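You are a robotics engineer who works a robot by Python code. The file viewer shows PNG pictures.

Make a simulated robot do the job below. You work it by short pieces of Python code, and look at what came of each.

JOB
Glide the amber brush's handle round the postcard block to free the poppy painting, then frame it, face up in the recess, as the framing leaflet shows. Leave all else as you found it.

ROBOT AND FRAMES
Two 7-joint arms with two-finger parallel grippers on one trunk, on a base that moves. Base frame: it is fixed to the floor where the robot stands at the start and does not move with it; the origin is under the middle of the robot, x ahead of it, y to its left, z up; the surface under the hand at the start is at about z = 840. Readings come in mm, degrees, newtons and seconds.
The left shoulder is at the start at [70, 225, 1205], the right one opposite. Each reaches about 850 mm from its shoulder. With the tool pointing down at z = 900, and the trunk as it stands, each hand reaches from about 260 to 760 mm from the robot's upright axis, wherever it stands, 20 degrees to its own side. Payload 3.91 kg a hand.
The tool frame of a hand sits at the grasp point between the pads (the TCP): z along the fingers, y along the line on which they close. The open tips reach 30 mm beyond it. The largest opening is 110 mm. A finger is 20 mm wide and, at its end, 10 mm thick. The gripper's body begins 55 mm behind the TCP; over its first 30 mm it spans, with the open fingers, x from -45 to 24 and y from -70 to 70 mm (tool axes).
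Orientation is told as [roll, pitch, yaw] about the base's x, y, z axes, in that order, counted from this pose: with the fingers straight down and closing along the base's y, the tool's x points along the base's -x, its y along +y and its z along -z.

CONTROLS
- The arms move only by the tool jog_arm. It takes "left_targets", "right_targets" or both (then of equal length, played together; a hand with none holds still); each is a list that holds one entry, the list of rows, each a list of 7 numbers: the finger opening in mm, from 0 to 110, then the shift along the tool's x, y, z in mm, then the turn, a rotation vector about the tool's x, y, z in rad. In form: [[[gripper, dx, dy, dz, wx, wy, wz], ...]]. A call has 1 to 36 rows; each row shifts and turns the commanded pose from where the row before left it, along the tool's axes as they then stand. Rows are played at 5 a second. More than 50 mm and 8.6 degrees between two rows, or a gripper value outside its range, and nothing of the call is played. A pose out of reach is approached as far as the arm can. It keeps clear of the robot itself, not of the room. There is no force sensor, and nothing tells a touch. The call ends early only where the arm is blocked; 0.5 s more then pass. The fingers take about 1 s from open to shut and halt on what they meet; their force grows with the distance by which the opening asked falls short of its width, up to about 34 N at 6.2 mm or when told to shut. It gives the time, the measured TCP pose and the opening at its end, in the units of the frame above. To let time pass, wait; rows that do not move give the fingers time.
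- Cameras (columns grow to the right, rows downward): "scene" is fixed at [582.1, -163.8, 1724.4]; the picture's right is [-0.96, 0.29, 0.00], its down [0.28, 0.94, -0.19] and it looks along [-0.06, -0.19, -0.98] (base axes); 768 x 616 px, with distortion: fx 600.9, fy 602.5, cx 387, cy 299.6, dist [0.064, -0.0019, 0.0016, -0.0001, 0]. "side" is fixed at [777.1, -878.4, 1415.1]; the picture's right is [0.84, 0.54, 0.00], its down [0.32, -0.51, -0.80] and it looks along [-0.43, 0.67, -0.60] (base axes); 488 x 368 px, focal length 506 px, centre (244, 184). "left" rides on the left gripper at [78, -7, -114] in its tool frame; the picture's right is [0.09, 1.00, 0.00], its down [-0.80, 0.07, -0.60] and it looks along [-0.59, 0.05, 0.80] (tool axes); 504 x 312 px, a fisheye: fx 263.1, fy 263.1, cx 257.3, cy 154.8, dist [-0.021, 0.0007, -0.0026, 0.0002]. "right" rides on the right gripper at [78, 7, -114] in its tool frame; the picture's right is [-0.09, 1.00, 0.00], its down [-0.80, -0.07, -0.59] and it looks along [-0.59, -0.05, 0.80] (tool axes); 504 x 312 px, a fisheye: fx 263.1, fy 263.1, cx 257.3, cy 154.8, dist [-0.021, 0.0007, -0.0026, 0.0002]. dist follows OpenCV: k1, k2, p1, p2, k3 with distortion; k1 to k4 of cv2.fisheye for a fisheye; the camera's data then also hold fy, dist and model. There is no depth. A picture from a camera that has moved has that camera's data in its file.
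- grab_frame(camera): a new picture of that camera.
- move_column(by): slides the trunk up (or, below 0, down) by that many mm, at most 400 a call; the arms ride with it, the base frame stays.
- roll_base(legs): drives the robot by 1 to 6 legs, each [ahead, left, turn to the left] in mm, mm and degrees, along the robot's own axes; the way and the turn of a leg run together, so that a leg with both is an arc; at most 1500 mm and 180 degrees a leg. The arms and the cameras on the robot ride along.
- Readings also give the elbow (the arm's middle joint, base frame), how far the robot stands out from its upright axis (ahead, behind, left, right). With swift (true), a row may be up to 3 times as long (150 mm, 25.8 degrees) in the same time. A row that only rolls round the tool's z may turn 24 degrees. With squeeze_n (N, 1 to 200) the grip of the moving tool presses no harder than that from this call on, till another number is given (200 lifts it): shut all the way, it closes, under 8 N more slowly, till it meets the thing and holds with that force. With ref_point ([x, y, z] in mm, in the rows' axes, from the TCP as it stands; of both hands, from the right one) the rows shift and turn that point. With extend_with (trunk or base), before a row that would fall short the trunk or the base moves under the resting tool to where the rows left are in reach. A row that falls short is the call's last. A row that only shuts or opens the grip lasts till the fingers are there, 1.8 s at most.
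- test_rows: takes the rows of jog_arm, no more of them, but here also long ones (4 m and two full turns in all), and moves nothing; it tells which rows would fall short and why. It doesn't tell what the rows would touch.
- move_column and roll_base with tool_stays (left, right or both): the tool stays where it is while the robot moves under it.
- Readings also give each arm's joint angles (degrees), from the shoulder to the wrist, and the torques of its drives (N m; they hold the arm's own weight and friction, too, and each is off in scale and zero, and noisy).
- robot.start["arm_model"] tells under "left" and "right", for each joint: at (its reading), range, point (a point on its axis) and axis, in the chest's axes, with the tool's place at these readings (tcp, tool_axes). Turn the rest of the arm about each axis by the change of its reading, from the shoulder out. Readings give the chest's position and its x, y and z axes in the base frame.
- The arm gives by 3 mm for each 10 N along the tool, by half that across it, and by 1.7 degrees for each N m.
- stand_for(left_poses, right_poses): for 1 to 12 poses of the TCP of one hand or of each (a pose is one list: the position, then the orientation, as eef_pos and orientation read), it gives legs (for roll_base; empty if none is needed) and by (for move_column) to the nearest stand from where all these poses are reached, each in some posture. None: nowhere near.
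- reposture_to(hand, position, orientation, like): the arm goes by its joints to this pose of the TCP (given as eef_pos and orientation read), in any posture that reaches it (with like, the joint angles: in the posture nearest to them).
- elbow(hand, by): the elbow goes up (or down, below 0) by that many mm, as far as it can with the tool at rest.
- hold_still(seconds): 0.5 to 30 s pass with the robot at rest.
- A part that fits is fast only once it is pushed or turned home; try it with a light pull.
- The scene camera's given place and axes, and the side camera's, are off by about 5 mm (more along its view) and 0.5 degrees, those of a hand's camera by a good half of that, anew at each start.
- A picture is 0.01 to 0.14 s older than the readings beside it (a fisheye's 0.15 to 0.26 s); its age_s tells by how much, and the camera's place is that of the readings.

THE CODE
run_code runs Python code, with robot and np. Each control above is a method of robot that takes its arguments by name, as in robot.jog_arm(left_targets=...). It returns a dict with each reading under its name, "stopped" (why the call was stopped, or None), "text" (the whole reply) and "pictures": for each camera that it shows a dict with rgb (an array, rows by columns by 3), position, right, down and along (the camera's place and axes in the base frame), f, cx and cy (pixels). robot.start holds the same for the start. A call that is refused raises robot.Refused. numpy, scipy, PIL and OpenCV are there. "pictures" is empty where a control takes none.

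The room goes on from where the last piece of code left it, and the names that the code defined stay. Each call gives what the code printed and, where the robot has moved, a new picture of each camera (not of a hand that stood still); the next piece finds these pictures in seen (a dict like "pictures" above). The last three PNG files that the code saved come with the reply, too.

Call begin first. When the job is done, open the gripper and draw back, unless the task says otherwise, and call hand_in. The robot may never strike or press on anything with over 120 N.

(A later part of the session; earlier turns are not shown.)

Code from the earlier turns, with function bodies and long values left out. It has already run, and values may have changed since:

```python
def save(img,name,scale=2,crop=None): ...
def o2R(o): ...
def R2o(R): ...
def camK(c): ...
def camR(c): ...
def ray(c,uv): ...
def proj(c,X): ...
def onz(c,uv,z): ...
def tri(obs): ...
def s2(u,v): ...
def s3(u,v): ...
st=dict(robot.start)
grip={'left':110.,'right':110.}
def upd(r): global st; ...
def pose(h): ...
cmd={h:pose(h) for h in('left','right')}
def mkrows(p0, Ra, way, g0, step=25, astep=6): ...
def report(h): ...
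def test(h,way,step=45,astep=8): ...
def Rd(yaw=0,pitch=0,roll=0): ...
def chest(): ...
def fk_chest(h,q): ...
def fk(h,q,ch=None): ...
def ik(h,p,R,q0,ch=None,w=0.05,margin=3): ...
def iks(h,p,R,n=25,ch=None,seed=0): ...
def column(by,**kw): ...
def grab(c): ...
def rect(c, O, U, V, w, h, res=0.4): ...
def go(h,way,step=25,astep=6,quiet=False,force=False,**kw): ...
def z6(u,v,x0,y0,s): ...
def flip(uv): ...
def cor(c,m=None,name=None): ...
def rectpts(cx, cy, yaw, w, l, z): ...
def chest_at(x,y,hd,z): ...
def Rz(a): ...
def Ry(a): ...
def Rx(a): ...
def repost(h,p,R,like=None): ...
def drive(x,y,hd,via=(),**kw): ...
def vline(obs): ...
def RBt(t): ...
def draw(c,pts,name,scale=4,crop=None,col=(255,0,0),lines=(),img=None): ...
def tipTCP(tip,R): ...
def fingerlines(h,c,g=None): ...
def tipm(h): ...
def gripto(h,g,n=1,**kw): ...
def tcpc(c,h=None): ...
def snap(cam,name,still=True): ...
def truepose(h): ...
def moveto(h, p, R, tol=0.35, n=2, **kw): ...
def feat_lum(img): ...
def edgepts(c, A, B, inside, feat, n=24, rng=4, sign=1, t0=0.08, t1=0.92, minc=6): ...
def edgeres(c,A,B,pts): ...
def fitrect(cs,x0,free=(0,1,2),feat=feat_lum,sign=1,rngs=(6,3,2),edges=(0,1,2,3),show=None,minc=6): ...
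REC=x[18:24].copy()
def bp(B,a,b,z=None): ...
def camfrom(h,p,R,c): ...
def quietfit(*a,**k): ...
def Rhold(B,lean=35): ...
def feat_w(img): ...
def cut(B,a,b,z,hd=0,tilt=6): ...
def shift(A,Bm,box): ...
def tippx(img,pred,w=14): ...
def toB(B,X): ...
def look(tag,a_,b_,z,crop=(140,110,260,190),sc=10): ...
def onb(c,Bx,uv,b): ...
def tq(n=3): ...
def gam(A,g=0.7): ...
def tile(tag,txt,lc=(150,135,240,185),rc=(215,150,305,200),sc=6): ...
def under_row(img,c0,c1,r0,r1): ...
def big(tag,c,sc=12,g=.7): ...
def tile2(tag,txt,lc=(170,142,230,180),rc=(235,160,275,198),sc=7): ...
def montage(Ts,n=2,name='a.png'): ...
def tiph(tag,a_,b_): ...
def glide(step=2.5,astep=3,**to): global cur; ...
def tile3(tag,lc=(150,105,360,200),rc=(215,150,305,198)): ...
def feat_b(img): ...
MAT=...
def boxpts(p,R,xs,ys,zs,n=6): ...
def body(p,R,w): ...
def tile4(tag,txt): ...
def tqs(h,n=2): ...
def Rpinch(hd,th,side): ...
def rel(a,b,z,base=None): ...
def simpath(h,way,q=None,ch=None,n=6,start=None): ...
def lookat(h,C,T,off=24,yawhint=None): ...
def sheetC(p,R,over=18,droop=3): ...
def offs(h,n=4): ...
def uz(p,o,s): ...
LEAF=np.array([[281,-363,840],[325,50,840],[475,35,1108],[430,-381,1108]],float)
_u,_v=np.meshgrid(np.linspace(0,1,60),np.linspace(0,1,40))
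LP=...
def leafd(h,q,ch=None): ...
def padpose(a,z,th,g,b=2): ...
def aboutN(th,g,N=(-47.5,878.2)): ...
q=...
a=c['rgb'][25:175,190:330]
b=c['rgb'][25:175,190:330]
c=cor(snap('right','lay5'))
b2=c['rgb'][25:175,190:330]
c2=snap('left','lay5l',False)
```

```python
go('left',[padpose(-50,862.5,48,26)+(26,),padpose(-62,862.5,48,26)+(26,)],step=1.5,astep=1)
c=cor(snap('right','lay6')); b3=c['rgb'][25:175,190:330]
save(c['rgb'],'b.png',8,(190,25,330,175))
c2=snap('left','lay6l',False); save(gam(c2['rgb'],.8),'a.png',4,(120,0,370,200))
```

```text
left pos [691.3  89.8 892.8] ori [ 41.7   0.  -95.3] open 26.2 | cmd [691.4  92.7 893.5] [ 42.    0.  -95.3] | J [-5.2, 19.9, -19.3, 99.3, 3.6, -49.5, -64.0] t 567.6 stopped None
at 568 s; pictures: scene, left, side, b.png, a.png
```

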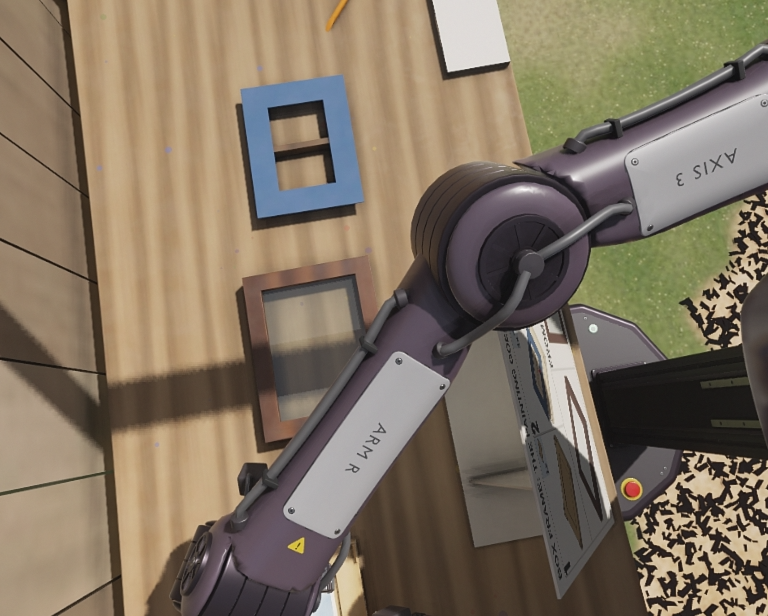

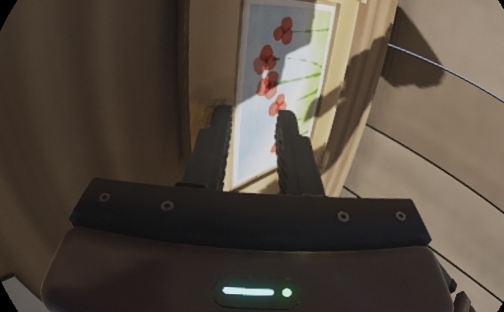

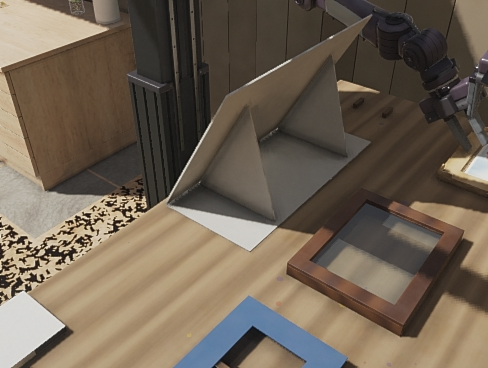

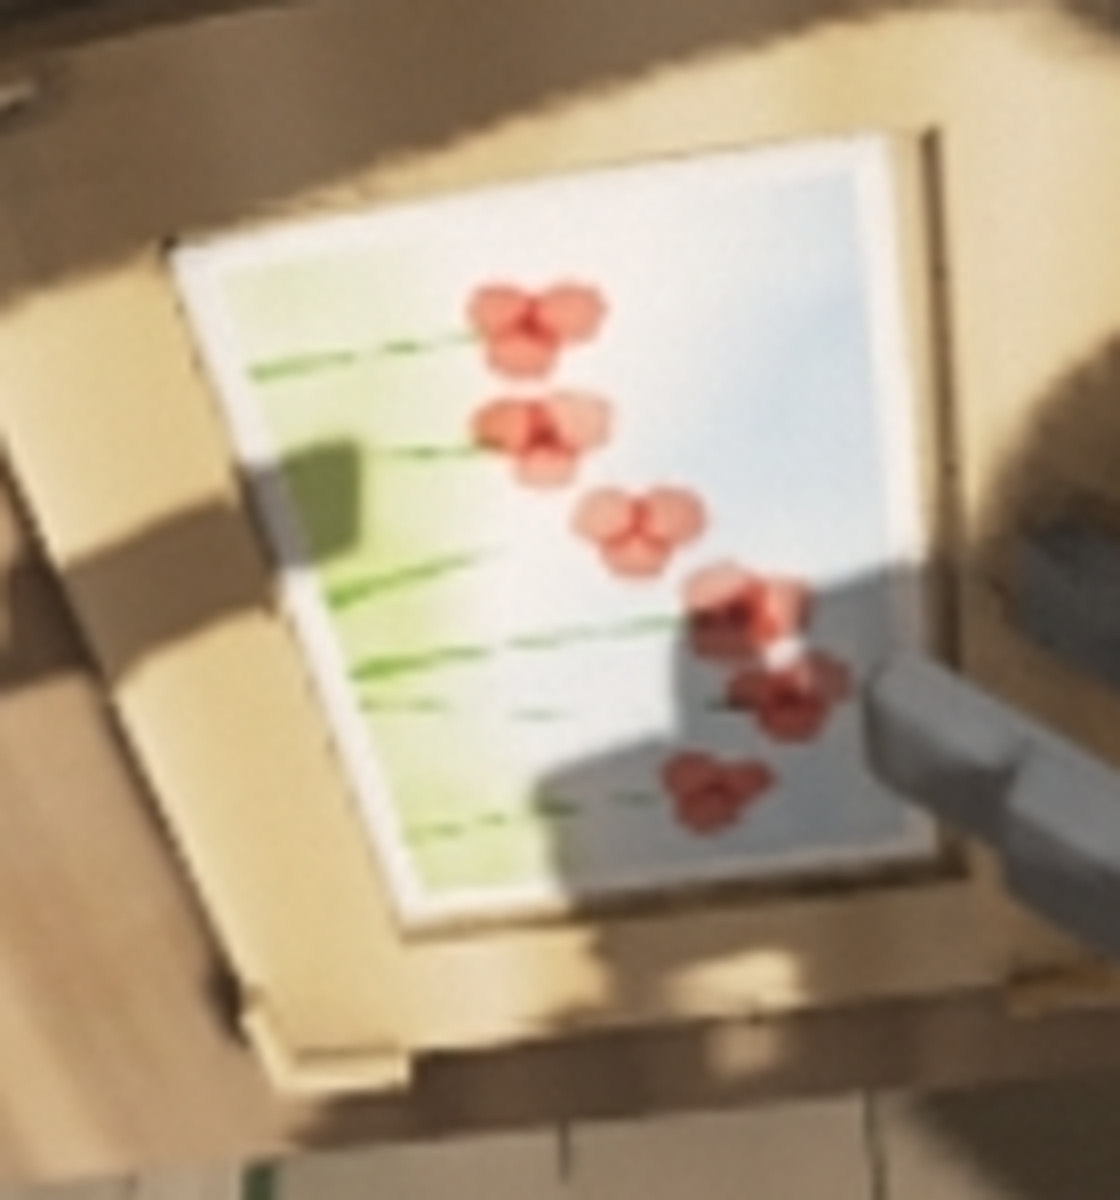

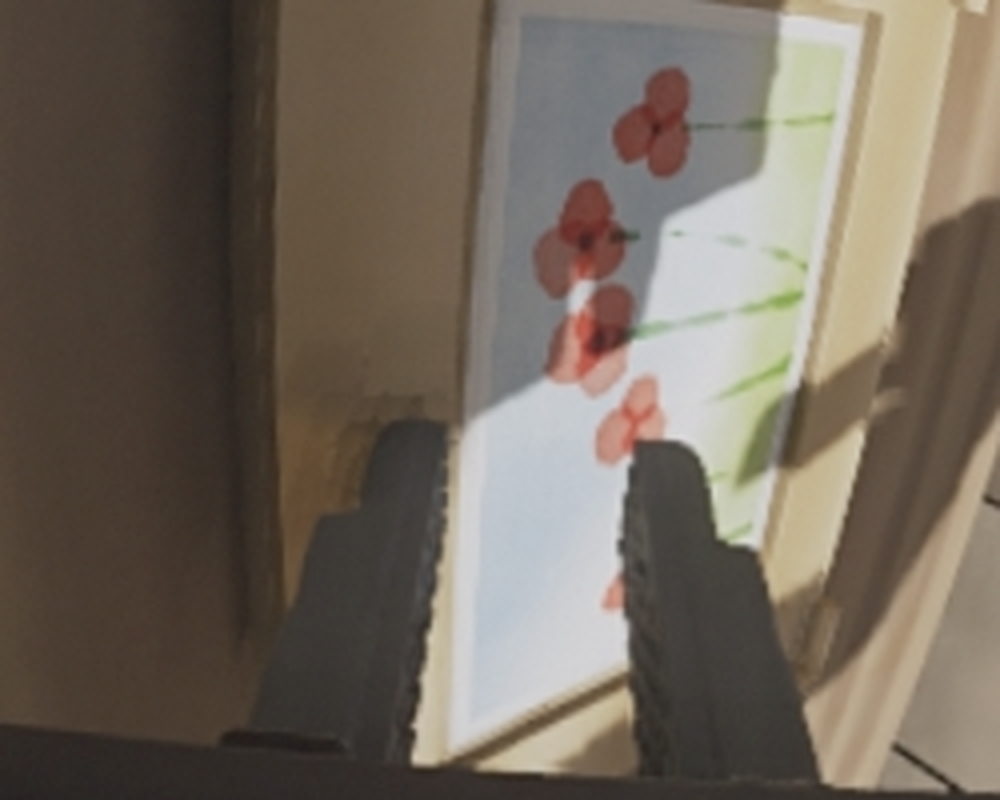

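```python
p,R=cmd['left']
pl,Rl=lookat('left',bp(REC,-30,190,1070),bp(REC,0,0,852),off=22,yawhint=-95.3)
print(np.round(pl),np.round(R2o(Rl)))
wl=[(p+[0,0,40],R,26),(p+[0,50,90],R,26),(pl,Rl,110)]
q=simpath('left',wl); print(leafd('left',q)); test('left',wl)
```

```text
[761. 164. 989.] [  5. -19. -94.]
[691.  93. 933.] [ -5.  20. -17. 105.   2. -55. -64.] 0.0 elbow [ 243.  267. 1071.]
[691. 143. 983.] [ -8.  16.  -1. 113. -17. -60. -61.] 0.0 elbow [ 226.  253. 1067.]
[761. 164. 989.] [  36.   -9.   39.   73.  -37. -104.  -79.] 0.0 elbow [ 420.  115. 1123.]
(97, [420.0, 115.0, 1123.0])
9 every row is in reach
at 568 s; pictures: scene, side
```

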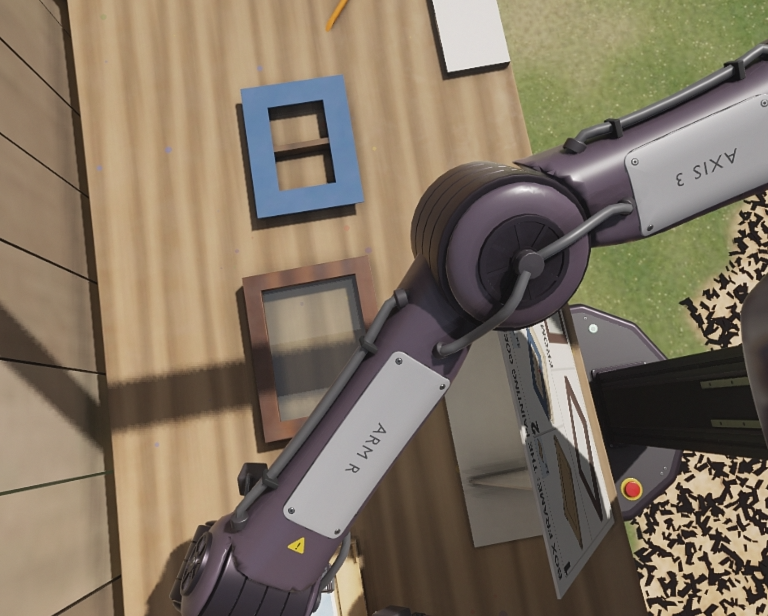

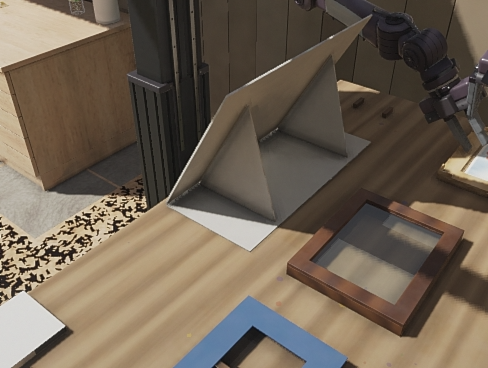

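```python
go('left',[(p+[0,0,40],R,26),(p+[0,80,90],R,26)])
r=upd(robot.elbow(hand='left',by=260)); print(r['text'][:300]); print(st['left_joint angles'],st['left_elbow'])
wl=[(pl,Rl,110)]
q=simpath('left',wl); print(leafd('left',q)); test('left',wl)
```

```text
left pos [691.5 172.1 983.9] ori [ 41.8  -0.3 -95.4] open 26.2 | cmd [691.4 172.7 983.5] [ 42.    0.  -95.3] | J [-9.2, 13.6, 7.5, 112.6, -26.6, -58.9, -59.8] t 569.7 stopped None
time: 572.6
left_eef_pos: [692.0, 172.1, 984.3]
left_orientation: [41.8, -0.1, -95.3]
left_opening: 26.2
left_joint angles: [54.2, 70.8, -85.3, 112.7, -22.4, -41.3, 14.5]
left_joint torques: [9.91, 4.97, 8.44, 3.14, 1.14, -0.11, -0.05]
left_elbow: [367.6, 427.6, 1293.5]
left hand out of reach, appro
[54.2, 70.8, -85.3, 112.7, -22.4, -41.3, 14.5] [367.6, 427.6, 1293.5]
[761. 164. 989.] [ 71.  46. -79.  64. -70.   6.  19.] 0.0 elbow [ 475.  345. 1287.]
(324, [755.0, 193.0, 1071.0])
6 every row is in reach
at 573 s; pictures: scene, left, side
```

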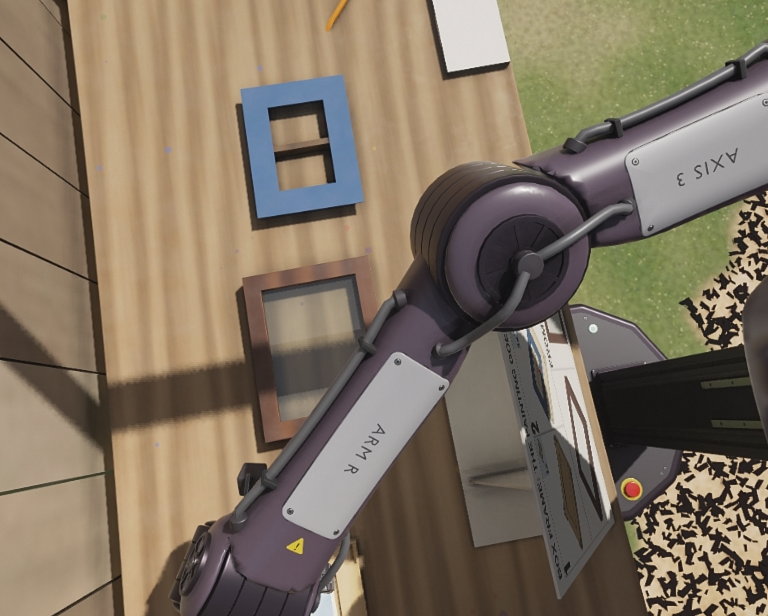

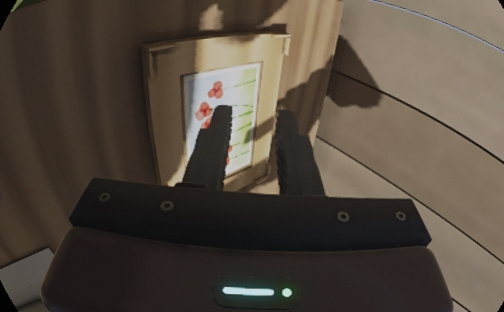

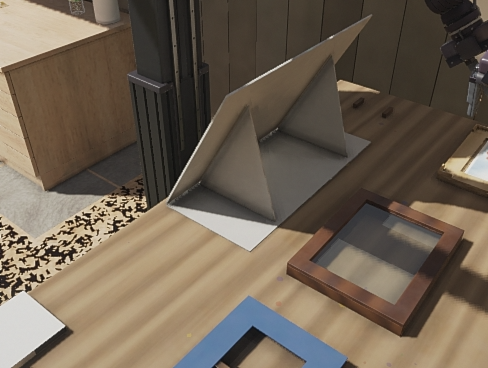

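```python
go('left',wl)
cl=cor(snap('left','bk_l')); cr=cor(snap('right','bk_r',False))
save(cl['rgb'],'a.png',5,(130,0,390,200)); save(cr['rgb'],'b.png',5,(140,0,380,200))
U=Rz(REC[2])@np.array([0,-1.,0]); V=Rz(REC[2])@np.array([-1.,0,0])
ims=[rect(c_,bp(REC,100,125,852.4),U,V,250,200,0.3) for c_ in (cl,cr)]
save(np.vstack(ims),'c.png',1)
```

```text
left pos [760.6 163.3 989. ] ori [  5.2 -19.5 -94. ] open 109.7 | cmd [761.1 164.4 988.9] [  5.4 -19.1 -93.9] | J [71.7, 46.4, -80.1, 64.7, -69.7, 6.6, 20.0] t 574.6 stopped None
at 575 s; pictures: scene, left, side, a.png, b.png, c.png
```

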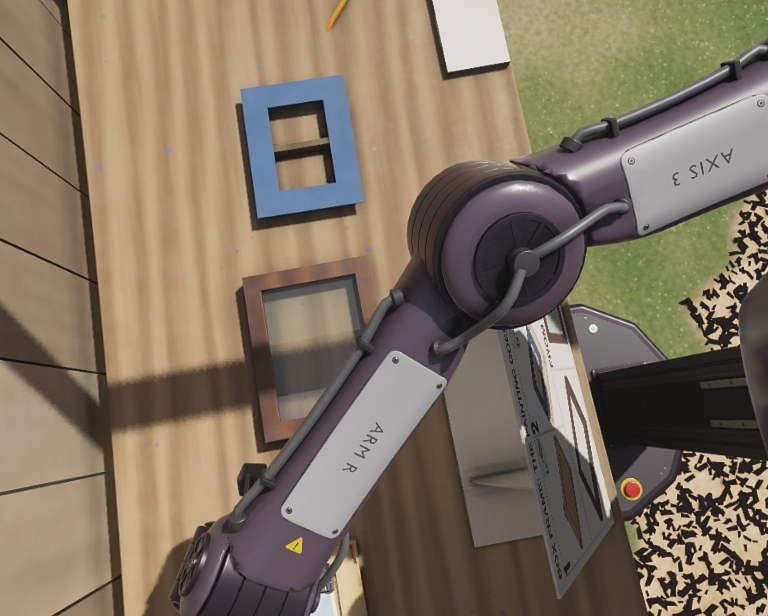

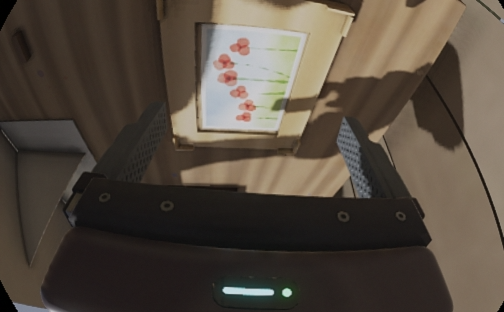

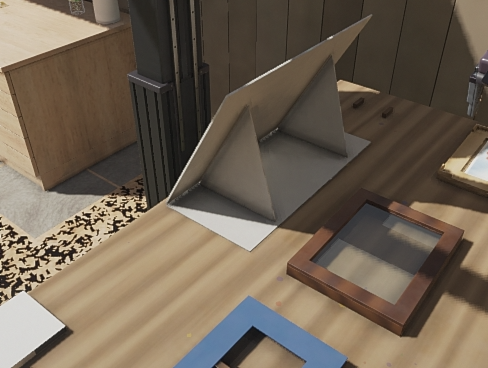

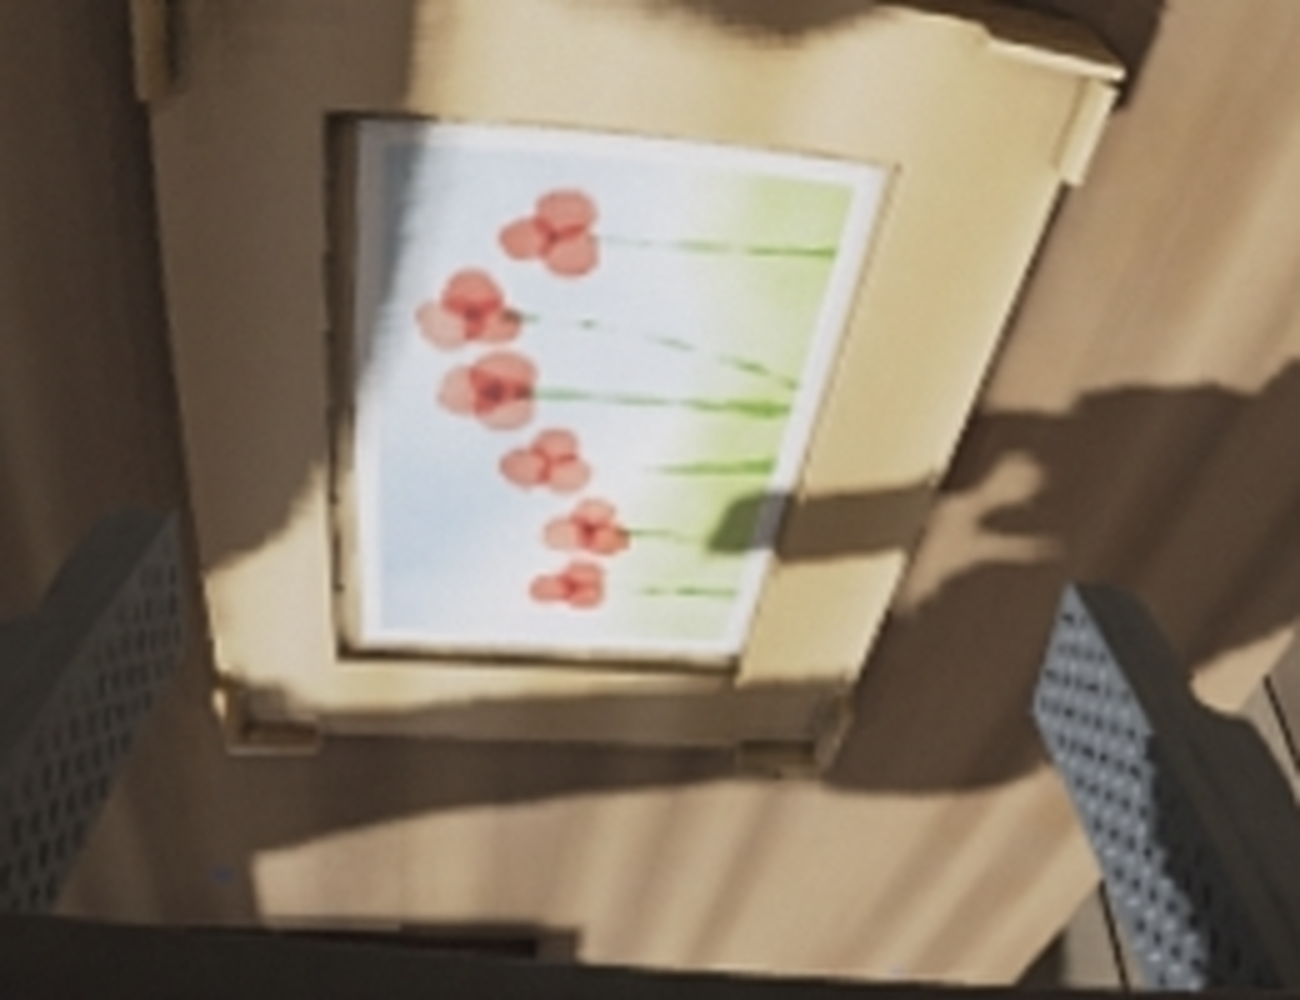

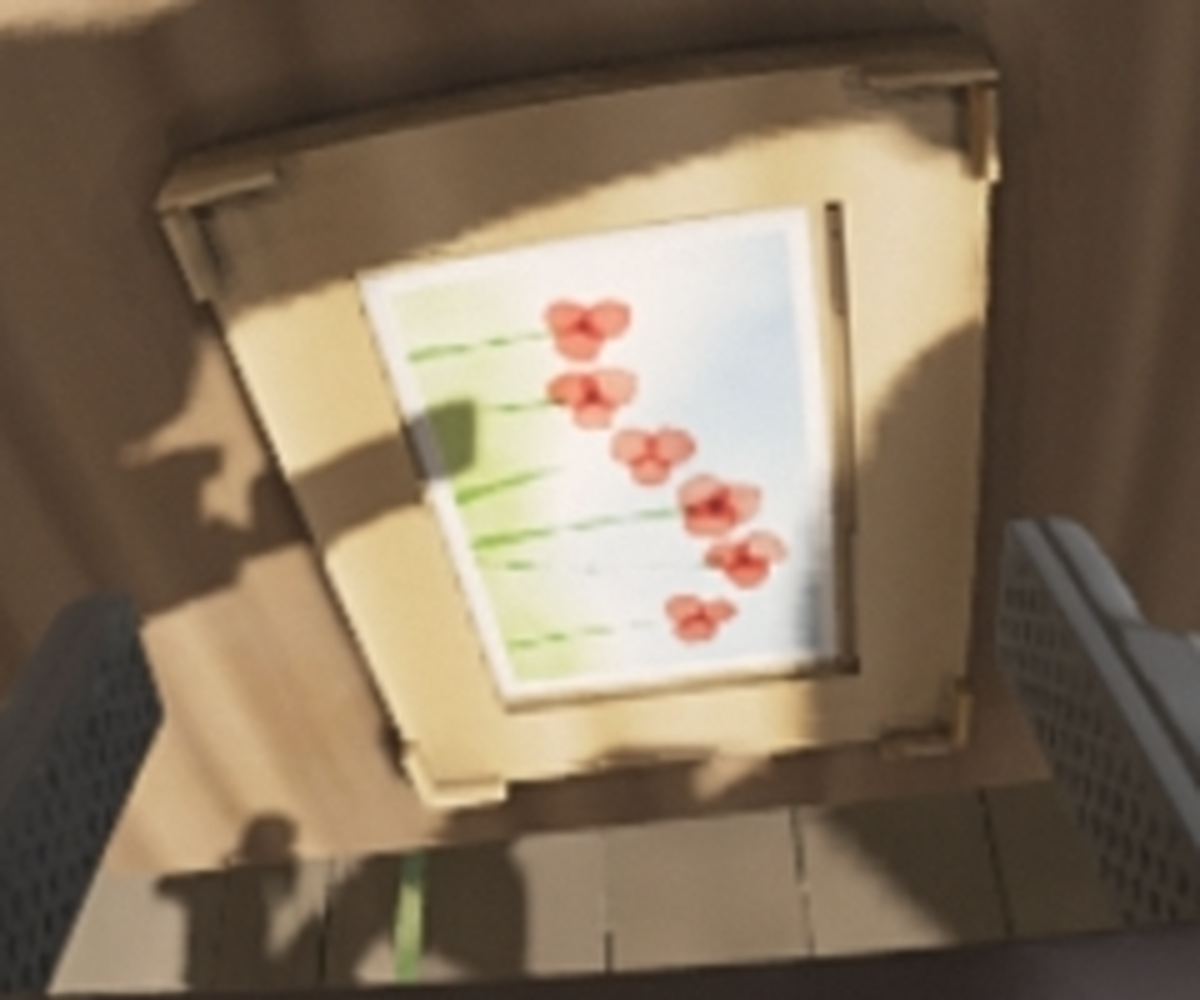

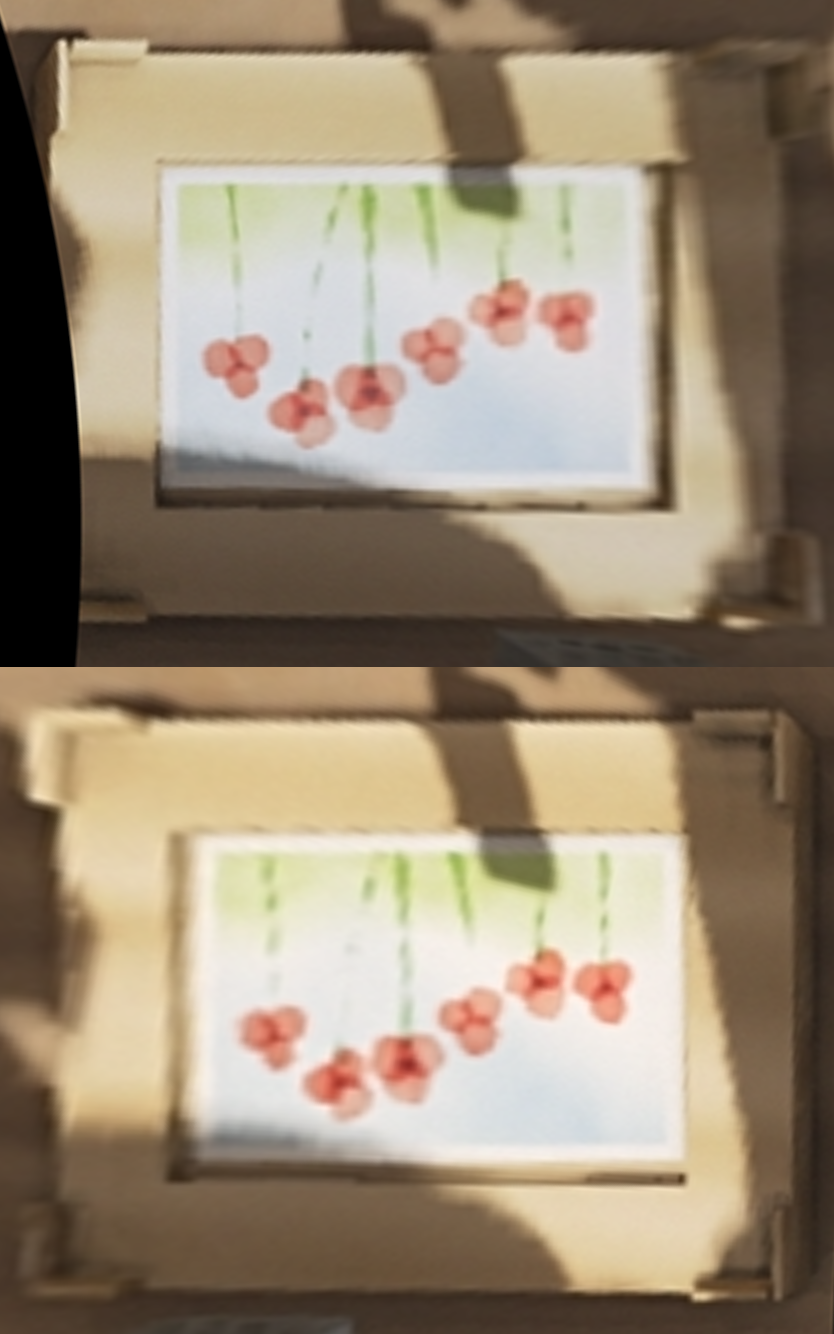

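```python
go('left',[(np.array([660,260,1080.]),Rd(-95.5),110)])
go('right',[(np.array([620,-230,1080.]),Rd(84),110)])
drive(228,-132,-6)
FR=np.array([647,-290,-6.3,185,235,865.])
print(cmd['left'][0],cmd['right'][0])
pr,Rr=lookat('right',bp(FR,0,-110,1130),bp(FR,0,0,865),off=22,yawhint=84)
q=simpath('right',[(pr,Rr)]); print(leafd('right',q)); 
go('right',[(pr,Rr,110)])
c=cor(snap('right','fr1')); save(gam(c['rgb'],.75),'a.png',5,(120,0,380,200))
```

```text
left pos [ 659.6  259.4 1080.3] ori [ -0.5  -0.5 -95.6] open 109.7 | cmd [ 660.  260. 1080.] [  0.    0.  -95.5] | J [101.4, 64.0, -105.9, 95.1, -83.8, 4.7, 32.0] t 577.5 stopped None
right pos [ 620.3 -230.1 1078.5] ori [ 0.1 -0.2 84. ] open 109.9 | cmd [ 620. -230. 1080.] [ 0. -0. 84.] | J [113.8, 25.0, -124.2, 96.9, -63.6, 18.5, 68.8] t 580.9 stopped None
base [224.2, -127.6, -6.0] stopped None chest [230.6, -128.2, 1351.7]
[ 742.8  182.9 1079.3] [ 709.5 -305.2 1077.3]
[ 650. -321. 1017.] [ 109.   32. -128.  108.  -58.    7.   72.] 0.0 elbow [ 508. -527. 1426.]
(213, [650.0, -322.0, 1113.0])
right pos [ 651.6 -321.2 1017.8] ori [ 0.1 -0.5 83.8] open 109.9 | cmd [ 650.4 -321.5 1016.8] [-0.1 -0.5 84. ] | J [107.3, 31.4, -127.4, 107.4, -58.5, 6.1, 72.7] t 584.5 stopped None
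at 585 s; pictures: scene, right, left, side, a.png
```

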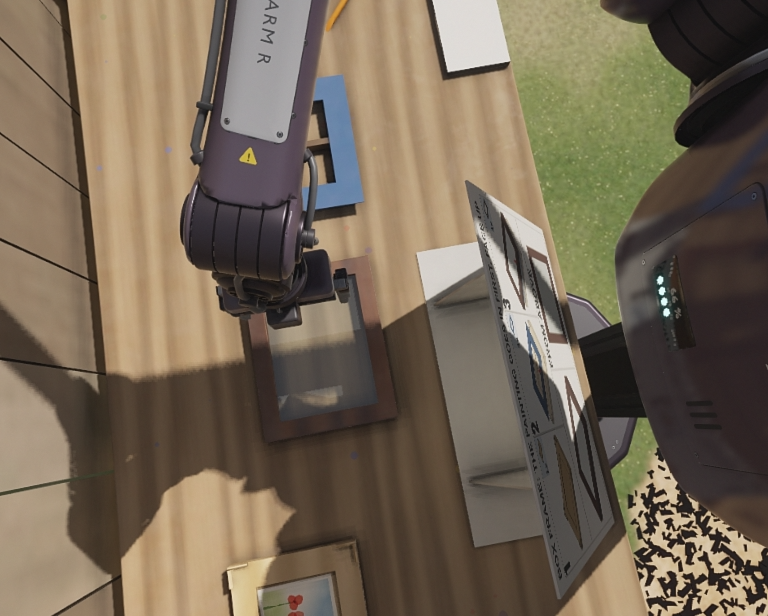

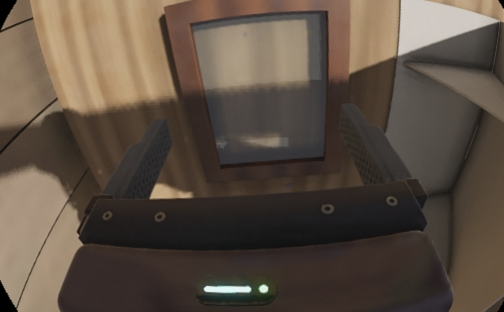

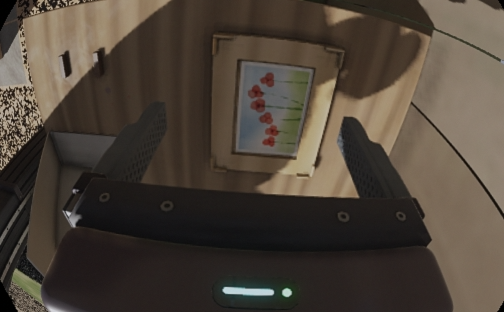

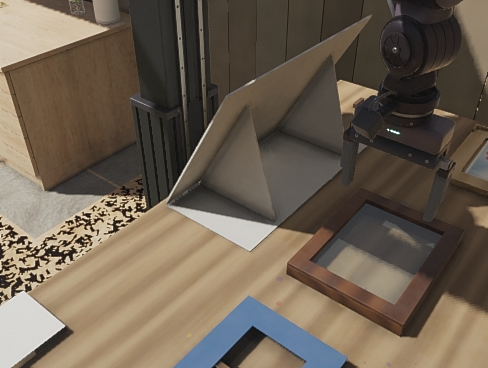

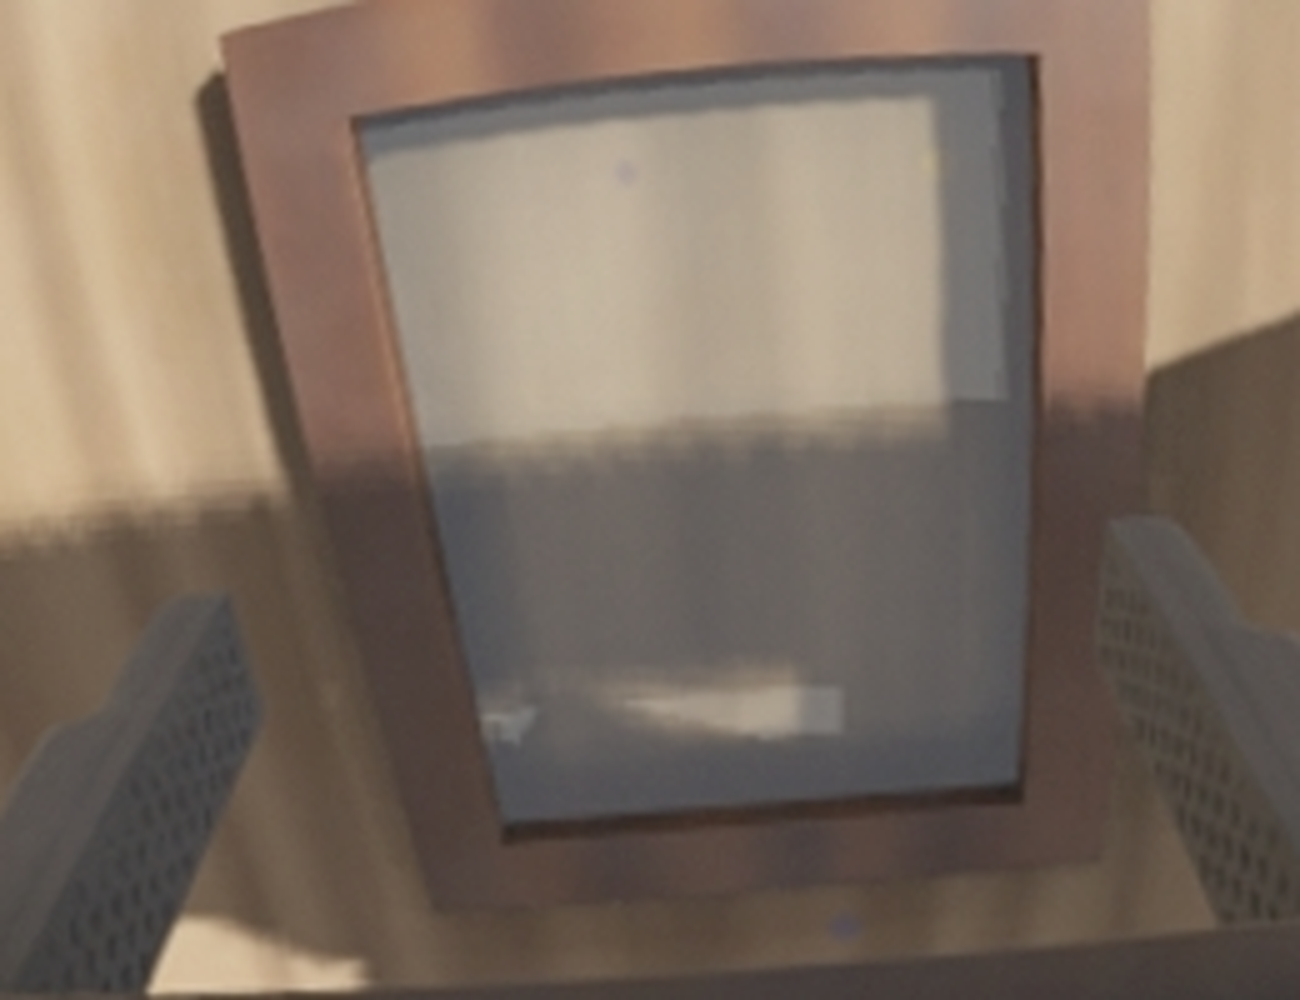

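```python
pr,Rr=lookat('right',bp(MAT,0,-100,1110),bp(MAT,0,-15,860),off=22,yawhint=84.5)
q=simpath('right',[(pr,Rr)]); go('right',[(pr,Rr,110)])
c1=cor(snap('right','mt1')); save(gam(c1['rgb'],.75),'a.png',5,(120,0,380,200))
pr,Rr=lookat('right',bp(MAT,0,-230,1010),bp(MAT,0,-50,860),off=18,yawhint=84.5)
print(np.round(pr+30*Rr[:,2]),np.round(R2o(Rr)))
q=simpath('right',[(pr,Rr)]); test('right',[(pr,Rr)])
```

```text
[ 598. -616.  992.] [ 116.   69. -144.   97.  -61.    3.   24.] 0.0 elbow [ 354. -644. 1398.]
right pos [ 596.4 -616.8  993.2] ori [ 0.1  3.2 84.1] open 109.9 | cmd [ 597.8 -616.5  991.8] [ 0.   3.2 84.5] | J [104.4, 74.0, -126.1, 97.3, -68.5, -1.9, 21.7] t 588.8 stopped None
[ 592. -675.  930.] [  0. -32.  85.]
[ 591. -691.  955.] [  88.   64. -132.   53.  -55.   56.   -6.] 0.0 elbow [ 383. -638. 1337.]
5 every row is in reach
at 589 s; pictures: scene, right, side, a.png
```

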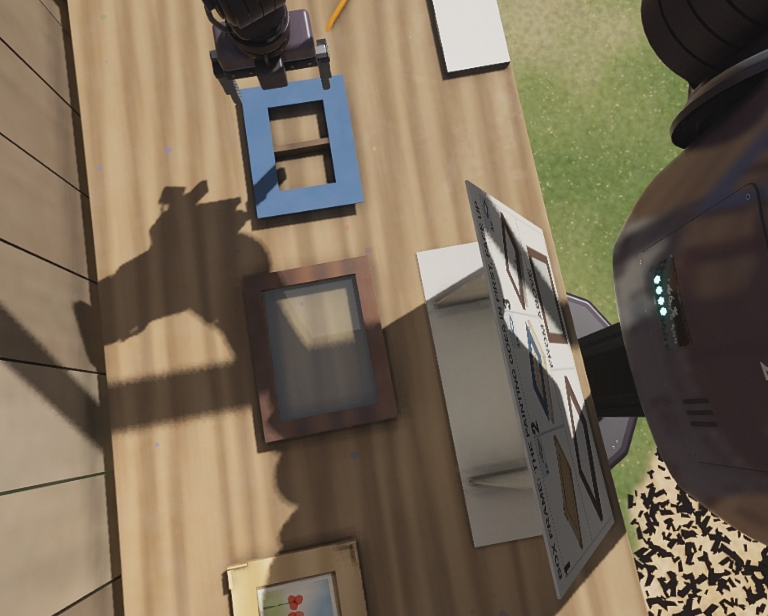

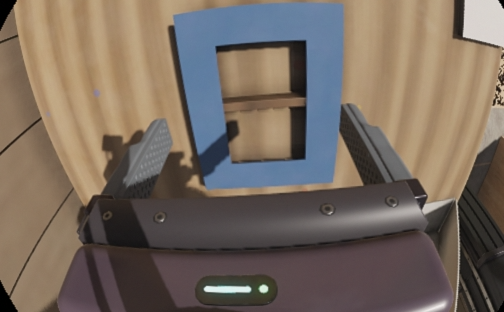

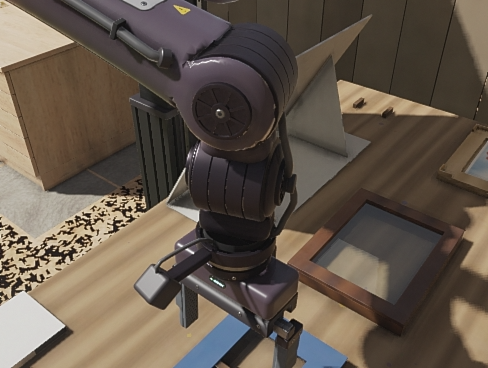

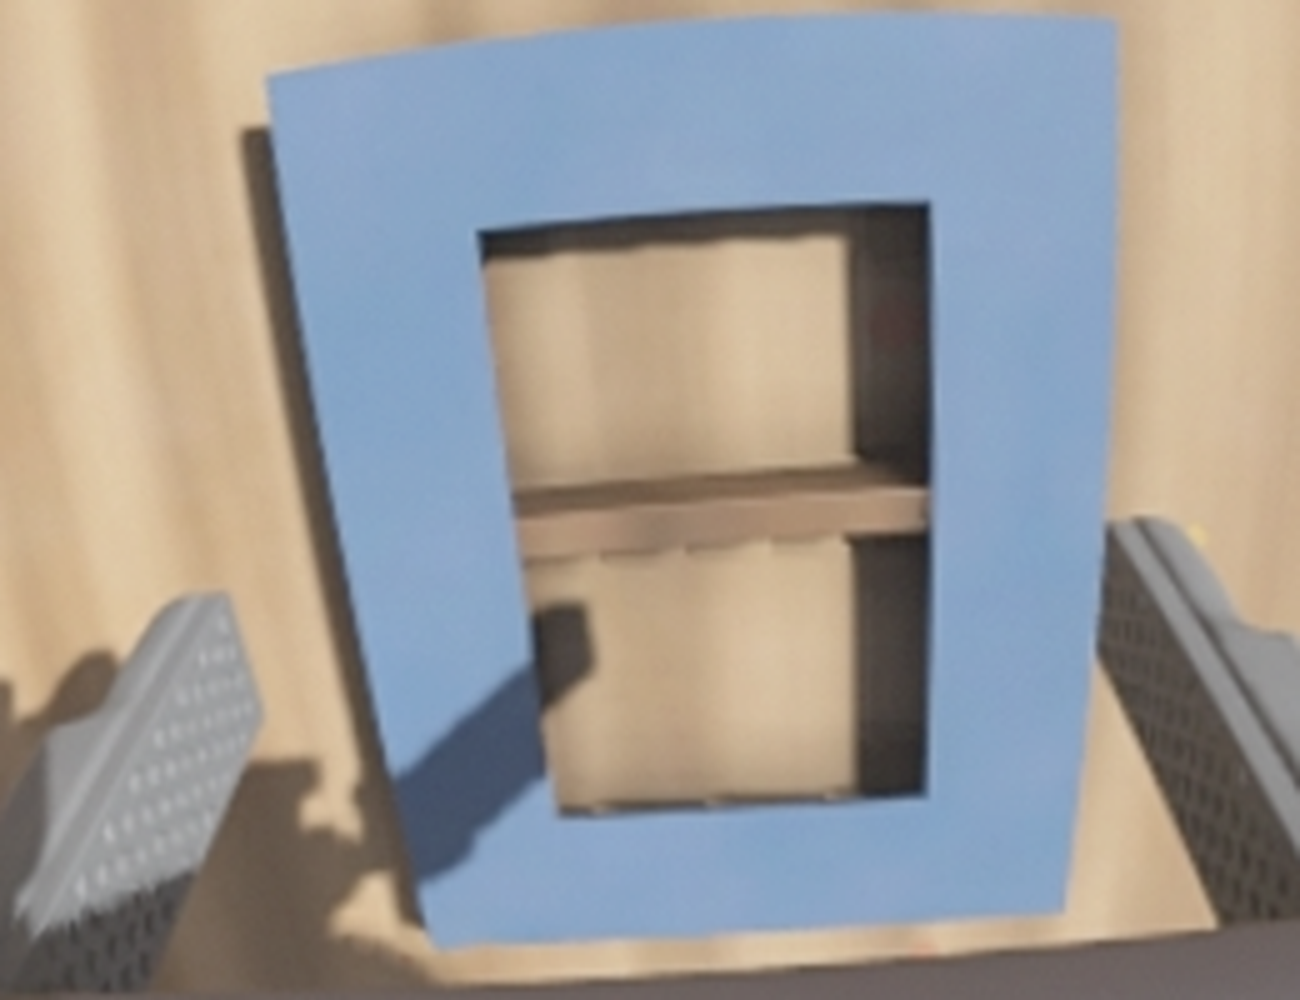

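```python
go('right',[(pr,Rr,110)])
c2=cor(snap('right','mt2')); save(gam(c2['rgb'],.75),'a.png',4.5,(90,0,410,200))
M1=fitrect([c1,c2],MAT,free=(0,1,2,3,4,5),feat=feat_b,rngs=(8,4,2),show='b.png')
W1=fitrect([c1,c2],[M1[0],M1[1],M1[2],80,128,M1[5]],free=(0,1,2,3,4,5),feat=feat_b,sign=-1,rngs=(8,4,2))
```

```text
right pos [ 589.2 -692.1  954.5] ori [  0.2 -32.3  84.5] open 109.9 | cmd [ 590.7 -690.8  955.1] [  0.  -32.2  84.5] | J [87.0, 65.2, -129.4, 53.2, -58.0, 54.6, -7.9] t 591.0 stopped None
fit [592.23, -588.79, -6.74, 160.43, 210.85, 863.09] n [24, 24, 24, 1, 24, 24, 24, 24] med 0.18
fit [592.35, -587.24, -6.57, 84.05, 132.17, 861.17] n [24, 24, 23, 24, 24, 24, 24, 21] med 0.3
at 592 s; pictures: scene, right, side, a.png, b.png
```

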